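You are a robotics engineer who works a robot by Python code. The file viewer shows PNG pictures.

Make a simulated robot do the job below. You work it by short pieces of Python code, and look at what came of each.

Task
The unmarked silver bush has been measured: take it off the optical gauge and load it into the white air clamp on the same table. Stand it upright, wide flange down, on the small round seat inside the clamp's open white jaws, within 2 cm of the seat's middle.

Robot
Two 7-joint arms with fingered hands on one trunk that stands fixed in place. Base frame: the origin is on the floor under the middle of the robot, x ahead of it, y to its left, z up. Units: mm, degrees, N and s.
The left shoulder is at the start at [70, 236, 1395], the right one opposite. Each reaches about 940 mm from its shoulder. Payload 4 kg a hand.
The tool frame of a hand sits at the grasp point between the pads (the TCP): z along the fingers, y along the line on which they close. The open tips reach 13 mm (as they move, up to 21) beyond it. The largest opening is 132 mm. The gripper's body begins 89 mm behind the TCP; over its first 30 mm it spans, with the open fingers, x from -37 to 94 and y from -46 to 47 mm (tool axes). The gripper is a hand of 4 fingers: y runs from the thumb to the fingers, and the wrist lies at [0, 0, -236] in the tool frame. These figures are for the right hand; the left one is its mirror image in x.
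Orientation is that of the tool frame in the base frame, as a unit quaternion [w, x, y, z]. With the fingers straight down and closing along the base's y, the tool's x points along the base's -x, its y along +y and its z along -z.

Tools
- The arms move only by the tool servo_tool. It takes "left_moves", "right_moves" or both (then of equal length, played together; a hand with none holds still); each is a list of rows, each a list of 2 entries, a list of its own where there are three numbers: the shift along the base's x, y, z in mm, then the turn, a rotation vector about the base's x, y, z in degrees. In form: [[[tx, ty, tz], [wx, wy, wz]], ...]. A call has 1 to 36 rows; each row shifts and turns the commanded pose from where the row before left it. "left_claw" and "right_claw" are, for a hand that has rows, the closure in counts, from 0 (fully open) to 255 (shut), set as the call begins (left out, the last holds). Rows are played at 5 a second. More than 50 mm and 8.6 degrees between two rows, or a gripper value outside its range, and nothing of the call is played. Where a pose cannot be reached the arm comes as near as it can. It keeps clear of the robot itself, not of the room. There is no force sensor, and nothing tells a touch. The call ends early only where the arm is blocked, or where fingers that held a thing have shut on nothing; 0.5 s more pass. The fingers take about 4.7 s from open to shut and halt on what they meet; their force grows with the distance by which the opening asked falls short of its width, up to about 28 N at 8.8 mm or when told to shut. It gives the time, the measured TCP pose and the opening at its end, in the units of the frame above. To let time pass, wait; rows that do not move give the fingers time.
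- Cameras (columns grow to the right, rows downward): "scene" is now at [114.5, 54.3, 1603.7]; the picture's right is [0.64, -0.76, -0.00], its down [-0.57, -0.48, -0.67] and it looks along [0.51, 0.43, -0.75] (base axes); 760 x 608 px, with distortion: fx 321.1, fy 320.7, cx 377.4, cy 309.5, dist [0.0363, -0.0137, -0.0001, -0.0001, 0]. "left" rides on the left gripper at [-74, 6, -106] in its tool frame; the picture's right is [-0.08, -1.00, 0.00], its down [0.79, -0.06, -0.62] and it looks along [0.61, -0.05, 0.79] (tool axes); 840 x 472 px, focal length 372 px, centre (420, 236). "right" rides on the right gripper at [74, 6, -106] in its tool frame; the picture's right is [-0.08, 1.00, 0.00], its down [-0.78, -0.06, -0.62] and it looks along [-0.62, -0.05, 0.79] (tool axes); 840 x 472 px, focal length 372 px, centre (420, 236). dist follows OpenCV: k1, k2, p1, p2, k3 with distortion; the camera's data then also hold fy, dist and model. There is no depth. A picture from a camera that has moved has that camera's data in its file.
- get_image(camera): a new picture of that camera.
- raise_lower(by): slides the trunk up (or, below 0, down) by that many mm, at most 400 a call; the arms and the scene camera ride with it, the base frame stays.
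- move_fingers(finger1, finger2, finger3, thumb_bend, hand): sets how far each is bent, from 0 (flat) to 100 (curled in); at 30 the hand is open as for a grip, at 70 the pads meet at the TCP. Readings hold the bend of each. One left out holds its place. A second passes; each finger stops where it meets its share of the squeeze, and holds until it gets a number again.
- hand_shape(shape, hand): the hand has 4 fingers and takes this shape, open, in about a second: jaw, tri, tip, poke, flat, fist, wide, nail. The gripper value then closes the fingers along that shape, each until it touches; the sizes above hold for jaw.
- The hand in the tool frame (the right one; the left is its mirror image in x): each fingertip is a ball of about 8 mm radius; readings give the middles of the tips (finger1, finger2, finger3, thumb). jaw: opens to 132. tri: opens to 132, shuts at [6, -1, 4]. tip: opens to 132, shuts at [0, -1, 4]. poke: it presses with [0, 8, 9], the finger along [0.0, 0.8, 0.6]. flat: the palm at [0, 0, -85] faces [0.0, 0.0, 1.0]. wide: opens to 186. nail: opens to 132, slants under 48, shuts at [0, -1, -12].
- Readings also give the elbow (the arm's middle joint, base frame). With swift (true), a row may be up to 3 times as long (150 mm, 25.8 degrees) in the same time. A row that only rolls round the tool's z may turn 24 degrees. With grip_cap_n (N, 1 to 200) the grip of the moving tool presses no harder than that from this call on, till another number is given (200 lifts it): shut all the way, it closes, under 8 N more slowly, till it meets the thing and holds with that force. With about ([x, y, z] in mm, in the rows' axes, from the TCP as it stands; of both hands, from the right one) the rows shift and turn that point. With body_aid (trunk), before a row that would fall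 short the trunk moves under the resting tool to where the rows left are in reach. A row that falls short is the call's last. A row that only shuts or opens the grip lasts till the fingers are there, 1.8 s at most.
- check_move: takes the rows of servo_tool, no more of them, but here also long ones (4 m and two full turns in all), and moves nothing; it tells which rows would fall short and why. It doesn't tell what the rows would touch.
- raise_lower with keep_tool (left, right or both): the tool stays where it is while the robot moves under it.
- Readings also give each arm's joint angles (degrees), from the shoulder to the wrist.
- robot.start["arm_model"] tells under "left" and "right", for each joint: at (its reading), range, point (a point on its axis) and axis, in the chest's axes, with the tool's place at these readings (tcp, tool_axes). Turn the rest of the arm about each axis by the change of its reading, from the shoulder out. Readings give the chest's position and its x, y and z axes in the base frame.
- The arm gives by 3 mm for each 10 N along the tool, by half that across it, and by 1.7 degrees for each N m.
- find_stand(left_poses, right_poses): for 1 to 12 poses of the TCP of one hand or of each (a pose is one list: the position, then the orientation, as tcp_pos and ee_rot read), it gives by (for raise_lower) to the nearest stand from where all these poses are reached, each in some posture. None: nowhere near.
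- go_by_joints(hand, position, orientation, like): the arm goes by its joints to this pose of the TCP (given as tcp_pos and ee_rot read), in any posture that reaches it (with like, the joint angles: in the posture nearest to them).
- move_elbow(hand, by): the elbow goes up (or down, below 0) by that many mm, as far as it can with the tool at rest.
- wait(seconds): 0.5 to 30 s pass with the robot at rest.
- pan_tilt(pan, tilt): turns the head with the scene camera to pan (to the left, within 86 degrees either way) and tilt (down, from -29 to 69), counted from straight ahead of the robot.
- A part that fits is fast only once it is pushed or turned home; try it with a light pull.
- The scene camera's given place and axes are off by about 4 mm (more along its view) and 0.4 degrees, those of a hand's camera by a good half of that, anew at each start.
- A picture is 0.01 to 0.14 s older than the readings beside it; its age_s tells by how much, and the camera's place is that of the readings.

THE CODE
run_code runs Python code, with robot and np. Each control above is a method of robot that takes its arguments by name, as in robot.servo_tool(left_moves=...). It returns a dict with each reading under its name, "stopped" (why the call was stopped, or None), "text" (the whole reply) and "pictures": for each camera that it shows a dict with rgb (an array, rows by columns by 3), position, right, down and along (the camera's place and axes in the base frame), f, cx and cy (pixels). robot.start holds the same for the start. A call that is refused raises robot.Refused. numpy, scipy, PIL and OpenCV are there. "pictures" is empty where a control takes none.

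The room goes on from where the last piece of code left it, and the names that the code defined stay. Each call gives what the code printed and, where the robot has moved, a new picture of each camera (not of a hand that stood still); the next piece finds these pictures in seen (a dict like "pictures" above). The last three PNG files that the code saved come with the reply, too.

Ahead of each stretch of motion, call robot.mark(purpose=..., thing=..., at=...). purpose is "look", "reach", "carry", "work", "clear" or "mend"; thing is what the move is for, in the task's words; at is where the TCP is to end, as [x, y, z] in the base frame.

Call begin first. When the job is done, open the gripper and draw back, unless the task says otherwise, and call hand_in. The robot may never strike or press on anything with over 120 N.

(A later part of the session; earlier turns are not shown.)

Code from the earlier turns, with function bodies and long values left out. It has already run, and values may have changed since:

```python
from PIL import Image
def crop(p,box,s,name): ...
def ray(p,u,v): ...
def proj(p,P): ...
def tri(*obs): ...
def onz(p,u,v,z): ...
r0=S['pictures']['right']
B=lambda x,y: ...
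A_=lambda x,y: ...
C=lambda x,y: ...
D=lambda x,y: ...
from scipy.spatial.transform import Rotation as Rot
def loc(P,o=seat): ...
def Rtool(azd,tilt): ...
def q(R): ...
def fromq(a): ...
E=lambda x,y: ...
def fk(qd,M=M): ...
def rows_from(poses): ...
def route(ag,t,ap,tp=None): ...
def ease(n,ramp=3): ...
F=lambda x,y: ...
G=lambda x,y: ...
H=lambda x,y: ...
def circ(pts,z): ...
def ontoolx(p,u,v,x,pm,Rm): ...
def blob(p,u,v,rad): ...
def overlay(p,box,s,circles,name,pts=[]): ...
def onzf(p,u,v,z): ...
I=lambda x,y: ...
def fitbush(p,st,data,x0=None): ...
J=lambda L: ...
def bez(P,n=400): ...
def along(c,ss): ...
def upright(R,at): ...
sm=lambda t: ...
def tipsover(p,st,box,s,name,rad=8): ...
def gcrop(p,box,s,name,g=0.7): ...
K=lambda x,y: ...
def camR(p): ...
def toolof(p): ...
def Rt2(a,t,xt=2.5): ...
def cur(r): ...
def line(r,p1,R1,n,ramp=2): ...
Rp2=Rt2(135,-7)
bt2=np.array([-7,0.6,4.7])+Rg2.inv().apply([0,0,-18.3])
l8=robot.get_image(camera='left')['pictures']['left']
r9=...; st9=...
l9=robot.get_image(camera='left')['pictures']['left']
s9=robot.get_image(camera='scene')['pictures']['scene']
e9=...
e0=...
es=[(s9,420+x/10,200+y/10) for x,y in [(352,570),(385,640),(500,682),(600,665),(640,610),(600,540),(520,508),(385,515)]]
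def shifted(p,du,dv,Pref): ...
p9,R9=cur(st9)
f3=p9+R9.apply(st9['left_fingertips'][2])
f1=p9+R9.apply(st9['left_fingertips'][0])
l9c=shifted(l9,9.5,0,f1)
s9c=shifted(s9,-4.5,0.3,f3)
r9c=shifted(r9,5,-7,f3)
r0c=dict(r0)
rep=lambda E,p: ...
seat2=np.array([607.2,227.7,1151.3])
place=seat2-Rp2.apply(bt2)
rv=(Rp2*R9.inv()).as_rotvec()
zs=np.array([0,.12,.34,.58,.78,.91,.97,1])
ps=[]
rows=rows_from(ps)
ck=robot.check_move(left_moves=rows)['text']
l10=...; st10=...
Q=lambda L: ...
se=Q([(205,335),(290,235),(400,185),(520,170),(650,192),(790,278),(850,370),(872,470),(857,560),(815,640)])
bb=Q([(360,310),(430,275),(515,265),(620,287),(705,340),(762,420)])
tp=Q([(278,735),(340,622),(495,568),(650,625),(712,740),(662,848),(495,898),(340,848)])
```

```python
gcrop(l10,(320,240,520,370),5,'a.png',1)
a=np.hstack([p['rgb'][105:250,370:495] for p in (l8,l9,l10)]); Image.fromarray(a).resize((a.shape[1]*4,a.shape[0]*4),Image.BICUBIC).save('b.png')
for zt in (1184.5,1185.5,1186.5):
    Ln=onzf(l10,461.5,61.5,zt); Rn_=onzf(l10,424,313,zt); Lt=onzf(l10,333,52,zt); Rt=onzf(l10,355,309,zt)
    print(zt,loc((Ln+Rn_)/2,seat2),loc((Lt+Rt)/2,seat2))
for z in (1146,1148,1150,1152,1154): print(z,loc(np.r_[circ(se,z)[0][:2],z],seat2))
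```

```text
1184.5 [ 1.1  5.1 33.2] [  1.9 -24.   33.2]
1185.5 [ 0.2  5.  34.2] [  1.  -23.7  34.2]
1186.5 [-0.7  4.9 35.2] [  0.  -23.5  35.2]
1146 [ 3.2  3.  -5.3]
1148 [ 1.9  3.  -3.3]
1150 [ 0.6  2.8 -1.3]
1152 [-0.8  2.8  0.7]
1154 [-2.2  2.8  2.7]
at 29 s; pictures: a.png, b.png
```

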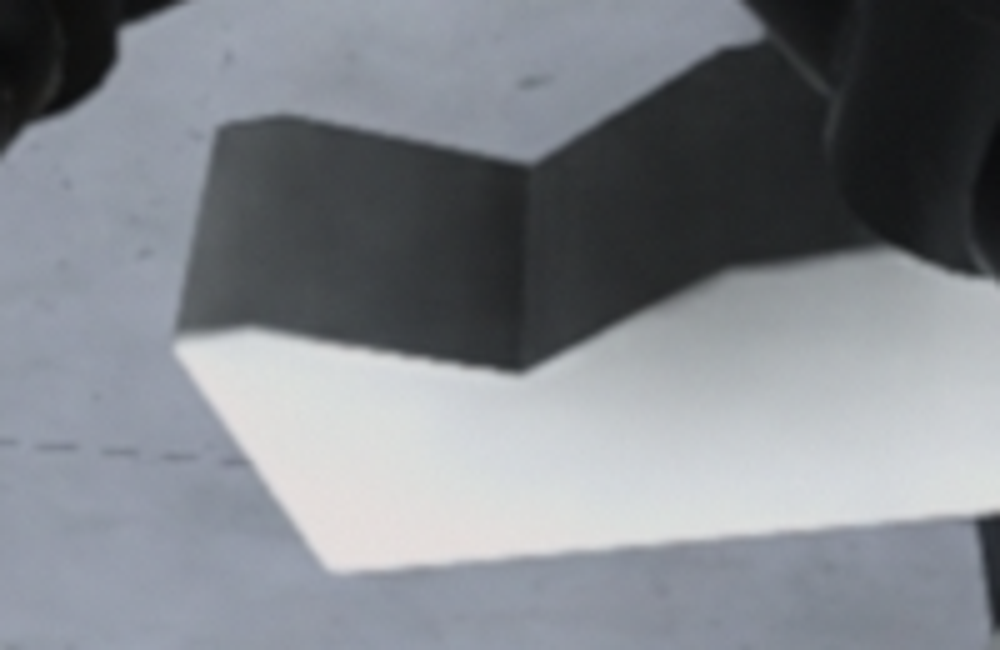

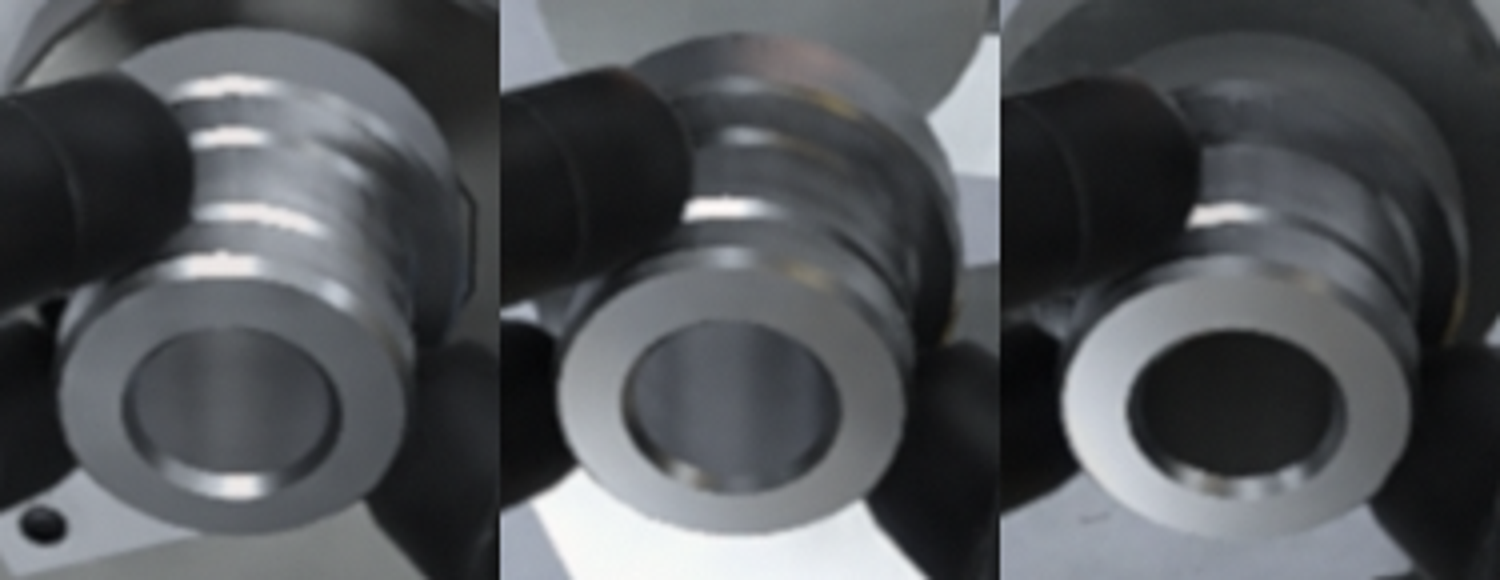

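```python
p0,R0=cur(st10); end=np.array([490,345,1295.]); Re=Rt2(135,-16)
c=bez([p0,p0+[0,0,65],p0+[-5,5,105],end]); ss=ease(10,3); P=along(c,ss); rv=(Re*R0.inv()).as_rotvec()
rows=rows_from([(p,Rot.from_rotvec(rv*sm(s/0.55))*R0) for p,s in zip(P,ss)]); print(P.round())
ck=robot.check_move(left_moves=rows)['text']; print(ck)
if ck.startswith('every row'):
    robot.mark(purpose='clear',thing='unmarked silver bush',at=[float(x) for x in end])
    r=robot.servo_tool(left_moves=[[[0,0,0],[0,0,0]]],left_claw=163)
    print(r['left_grip_width'],r['left_fingertips'],r['left_tcp_pos'],r['stopped'])
    if r['left_grip_width']>42:
        r=robot.servo_tool(left_moves=rows); print(r['text'])
        r11=robot.get_image(camera='right')['pictures']['right']; s11=robot.get_image(camera='scene')['pictures']['scene']
        gcrop(r11,(540,110,660,230),8,'a.png',1); gcrop(s11,(420,205,530,300),10,'b.png',1)
```

```text
[[ 609.  226. 1176.]
 [ 609.  226. 1185.]
 [ 609.  227. 1203.]
 [ 605.  231. 1230.]
 [ 592.  244. 1256.]
 [ 572.  263. 1272.]
 [ 551.  284. 1282.]
 [ 528.  307. 1288.]
 [ 509.  326. 1292.]
 [ 496.  339. 1294.]
 [ 490.  345. 1295.]]
every row is in reach
left fingertips at the last pose, as now bent (base frame): [[467.0, 349.0, 1284.0], [477.0, 329.0, 1289.0], [452.0, 274.0, 1299.0], [506.0, 357.0, 1289.0]]
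48.0 [[-23.3, 32.7, 4.9], [-0.2, 32.0, 5.4], [22.9, 98.3, -9.0], [-0.9, -32.7, 3.0]] [609.8, 224.3, 1174.0] None
clock: 33.5
left_tcp_pos: [489.5, 344.3, 1293.5]
left_ee_rot: [0.077, 0.913, -0.383, 0.118]
left_grip_width: 47.9
left_shape: tri
left_bend: [55.0, 55.0, 1.0, 55.0]
left_fingertips: [[-23.3, 32.7, 4.9], [-0.2, 32.0, 5.4], [22.9, 101.5, -11.8], [-0.9, -32.7, 3.0]]
left_joint angles: [-13.9, 128.3, 31.4, 106.2, -70.4, 43.9, -0.4]
left_elbow: [153.8, 495.0, 1555.7]
right_tcp_pos: [484.7, 48.4, 1371.6]
right_ee_rot: [-0.002, 0.0, 1.0, -0.001]
right_grip_width: 131.9
right_shape: jaw
right_bend: [30.0, 30.0, 30.0, 30.0]
right_fingertips: [[23.4, 73.7, 4.7], [0.6, 73.7, 4.3], [-22.5, 73.6, 5.3], [-0.5, -73.9, 4.7]]
right_joint angles: [148.9, -8.3, -119.7, 69.5, -83.6, 67.0, 64.8]
right_elbow: [258.1, -160.3, 1623.1]
left joints allow a turn about the tool's z of: [180.0, -170.0]
trunk travel left (down, up): [-820.0, 120.0]
chest position: [3.1, 1.1, 1340.3]
chest axes: [[1.0, -0.0001, -0.0028], [0.0001, 1.0, -0.0019], [0.0028, 0.0019, 1.0]]
head pan, tilt: [40.2, 48.0]
at 34 s; pictures: scene, left, a.png, b.png
```

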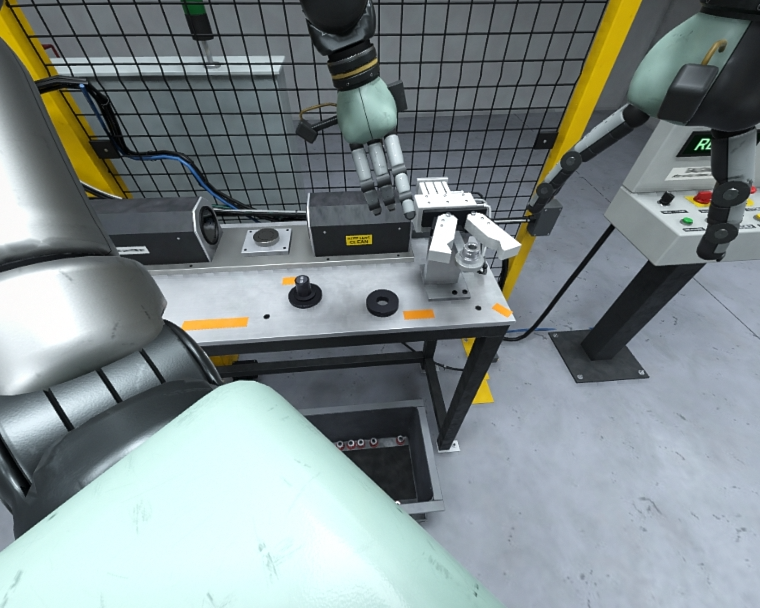

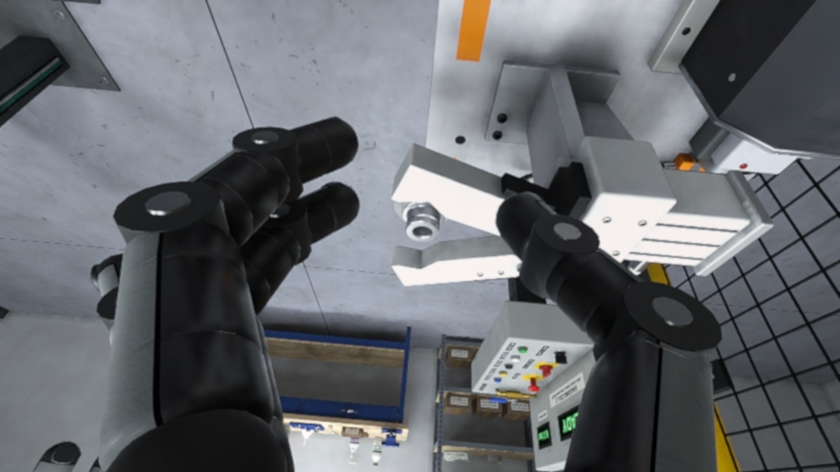

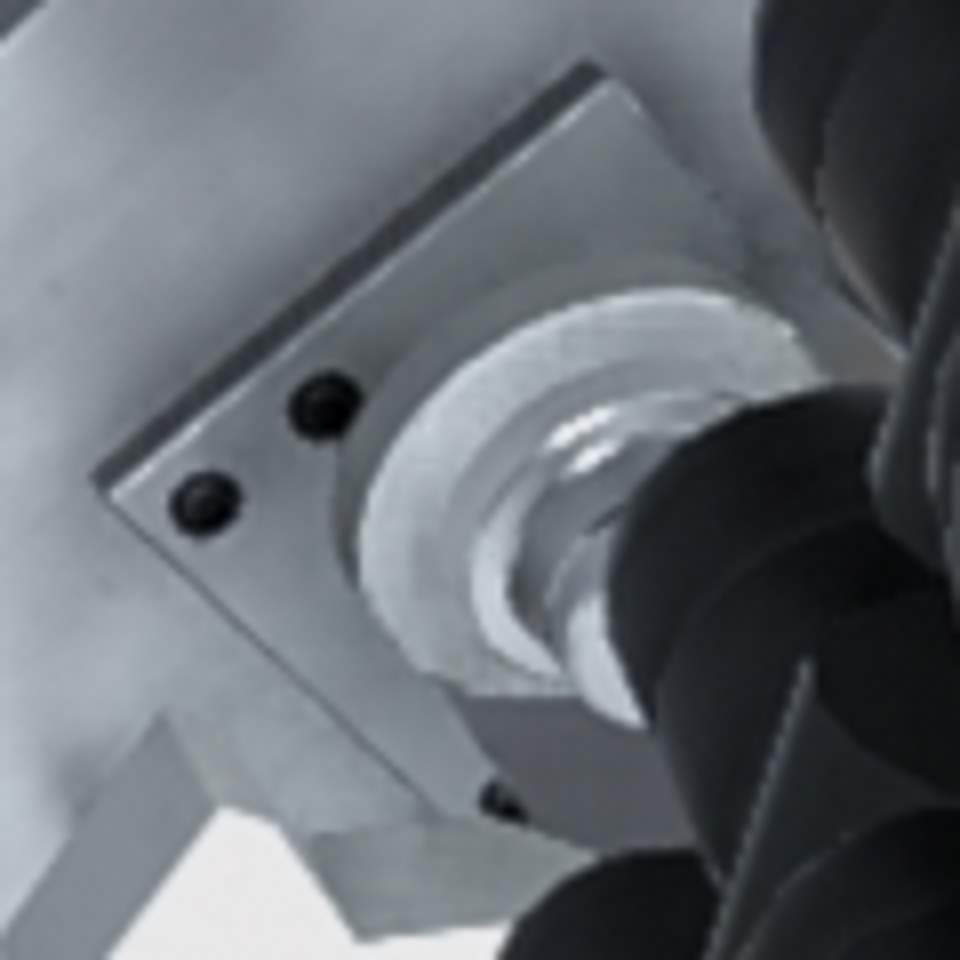

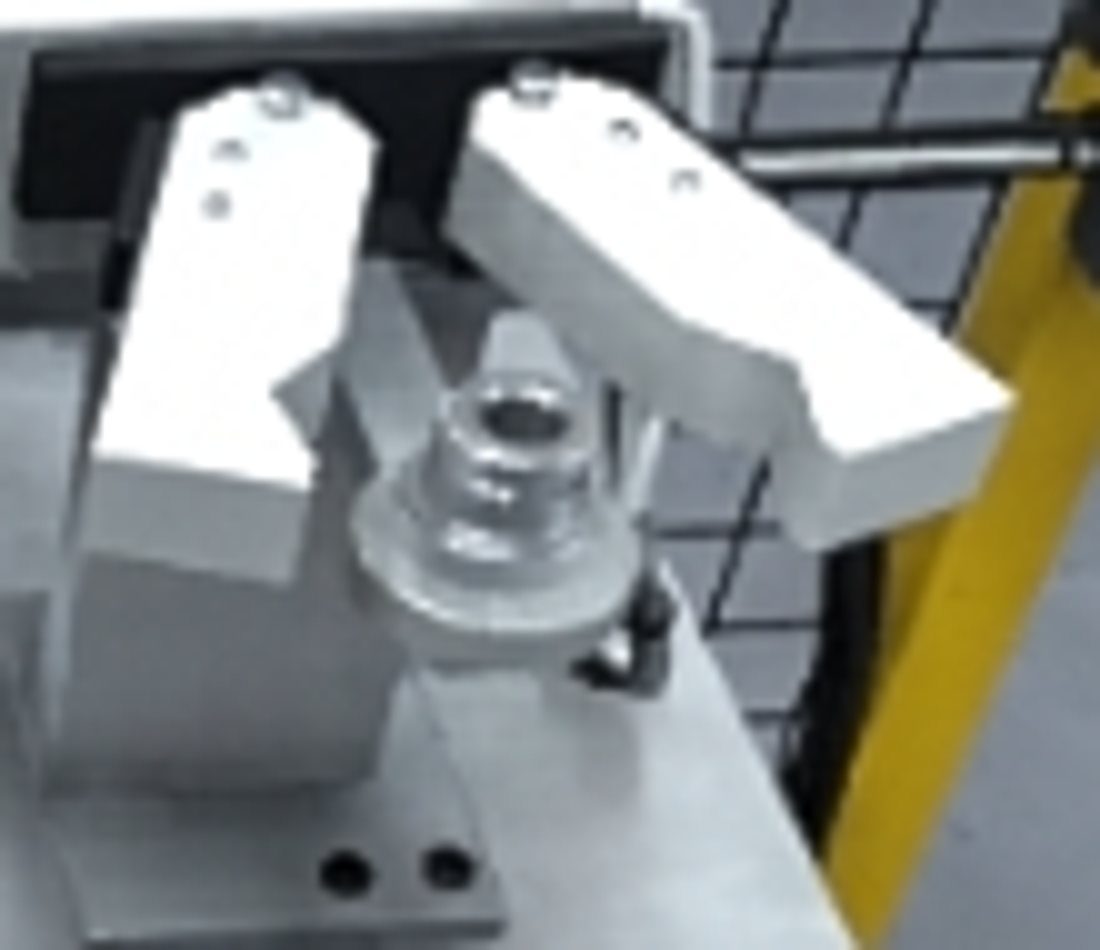

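Request:
hand_in()

```text
Handed in.
```

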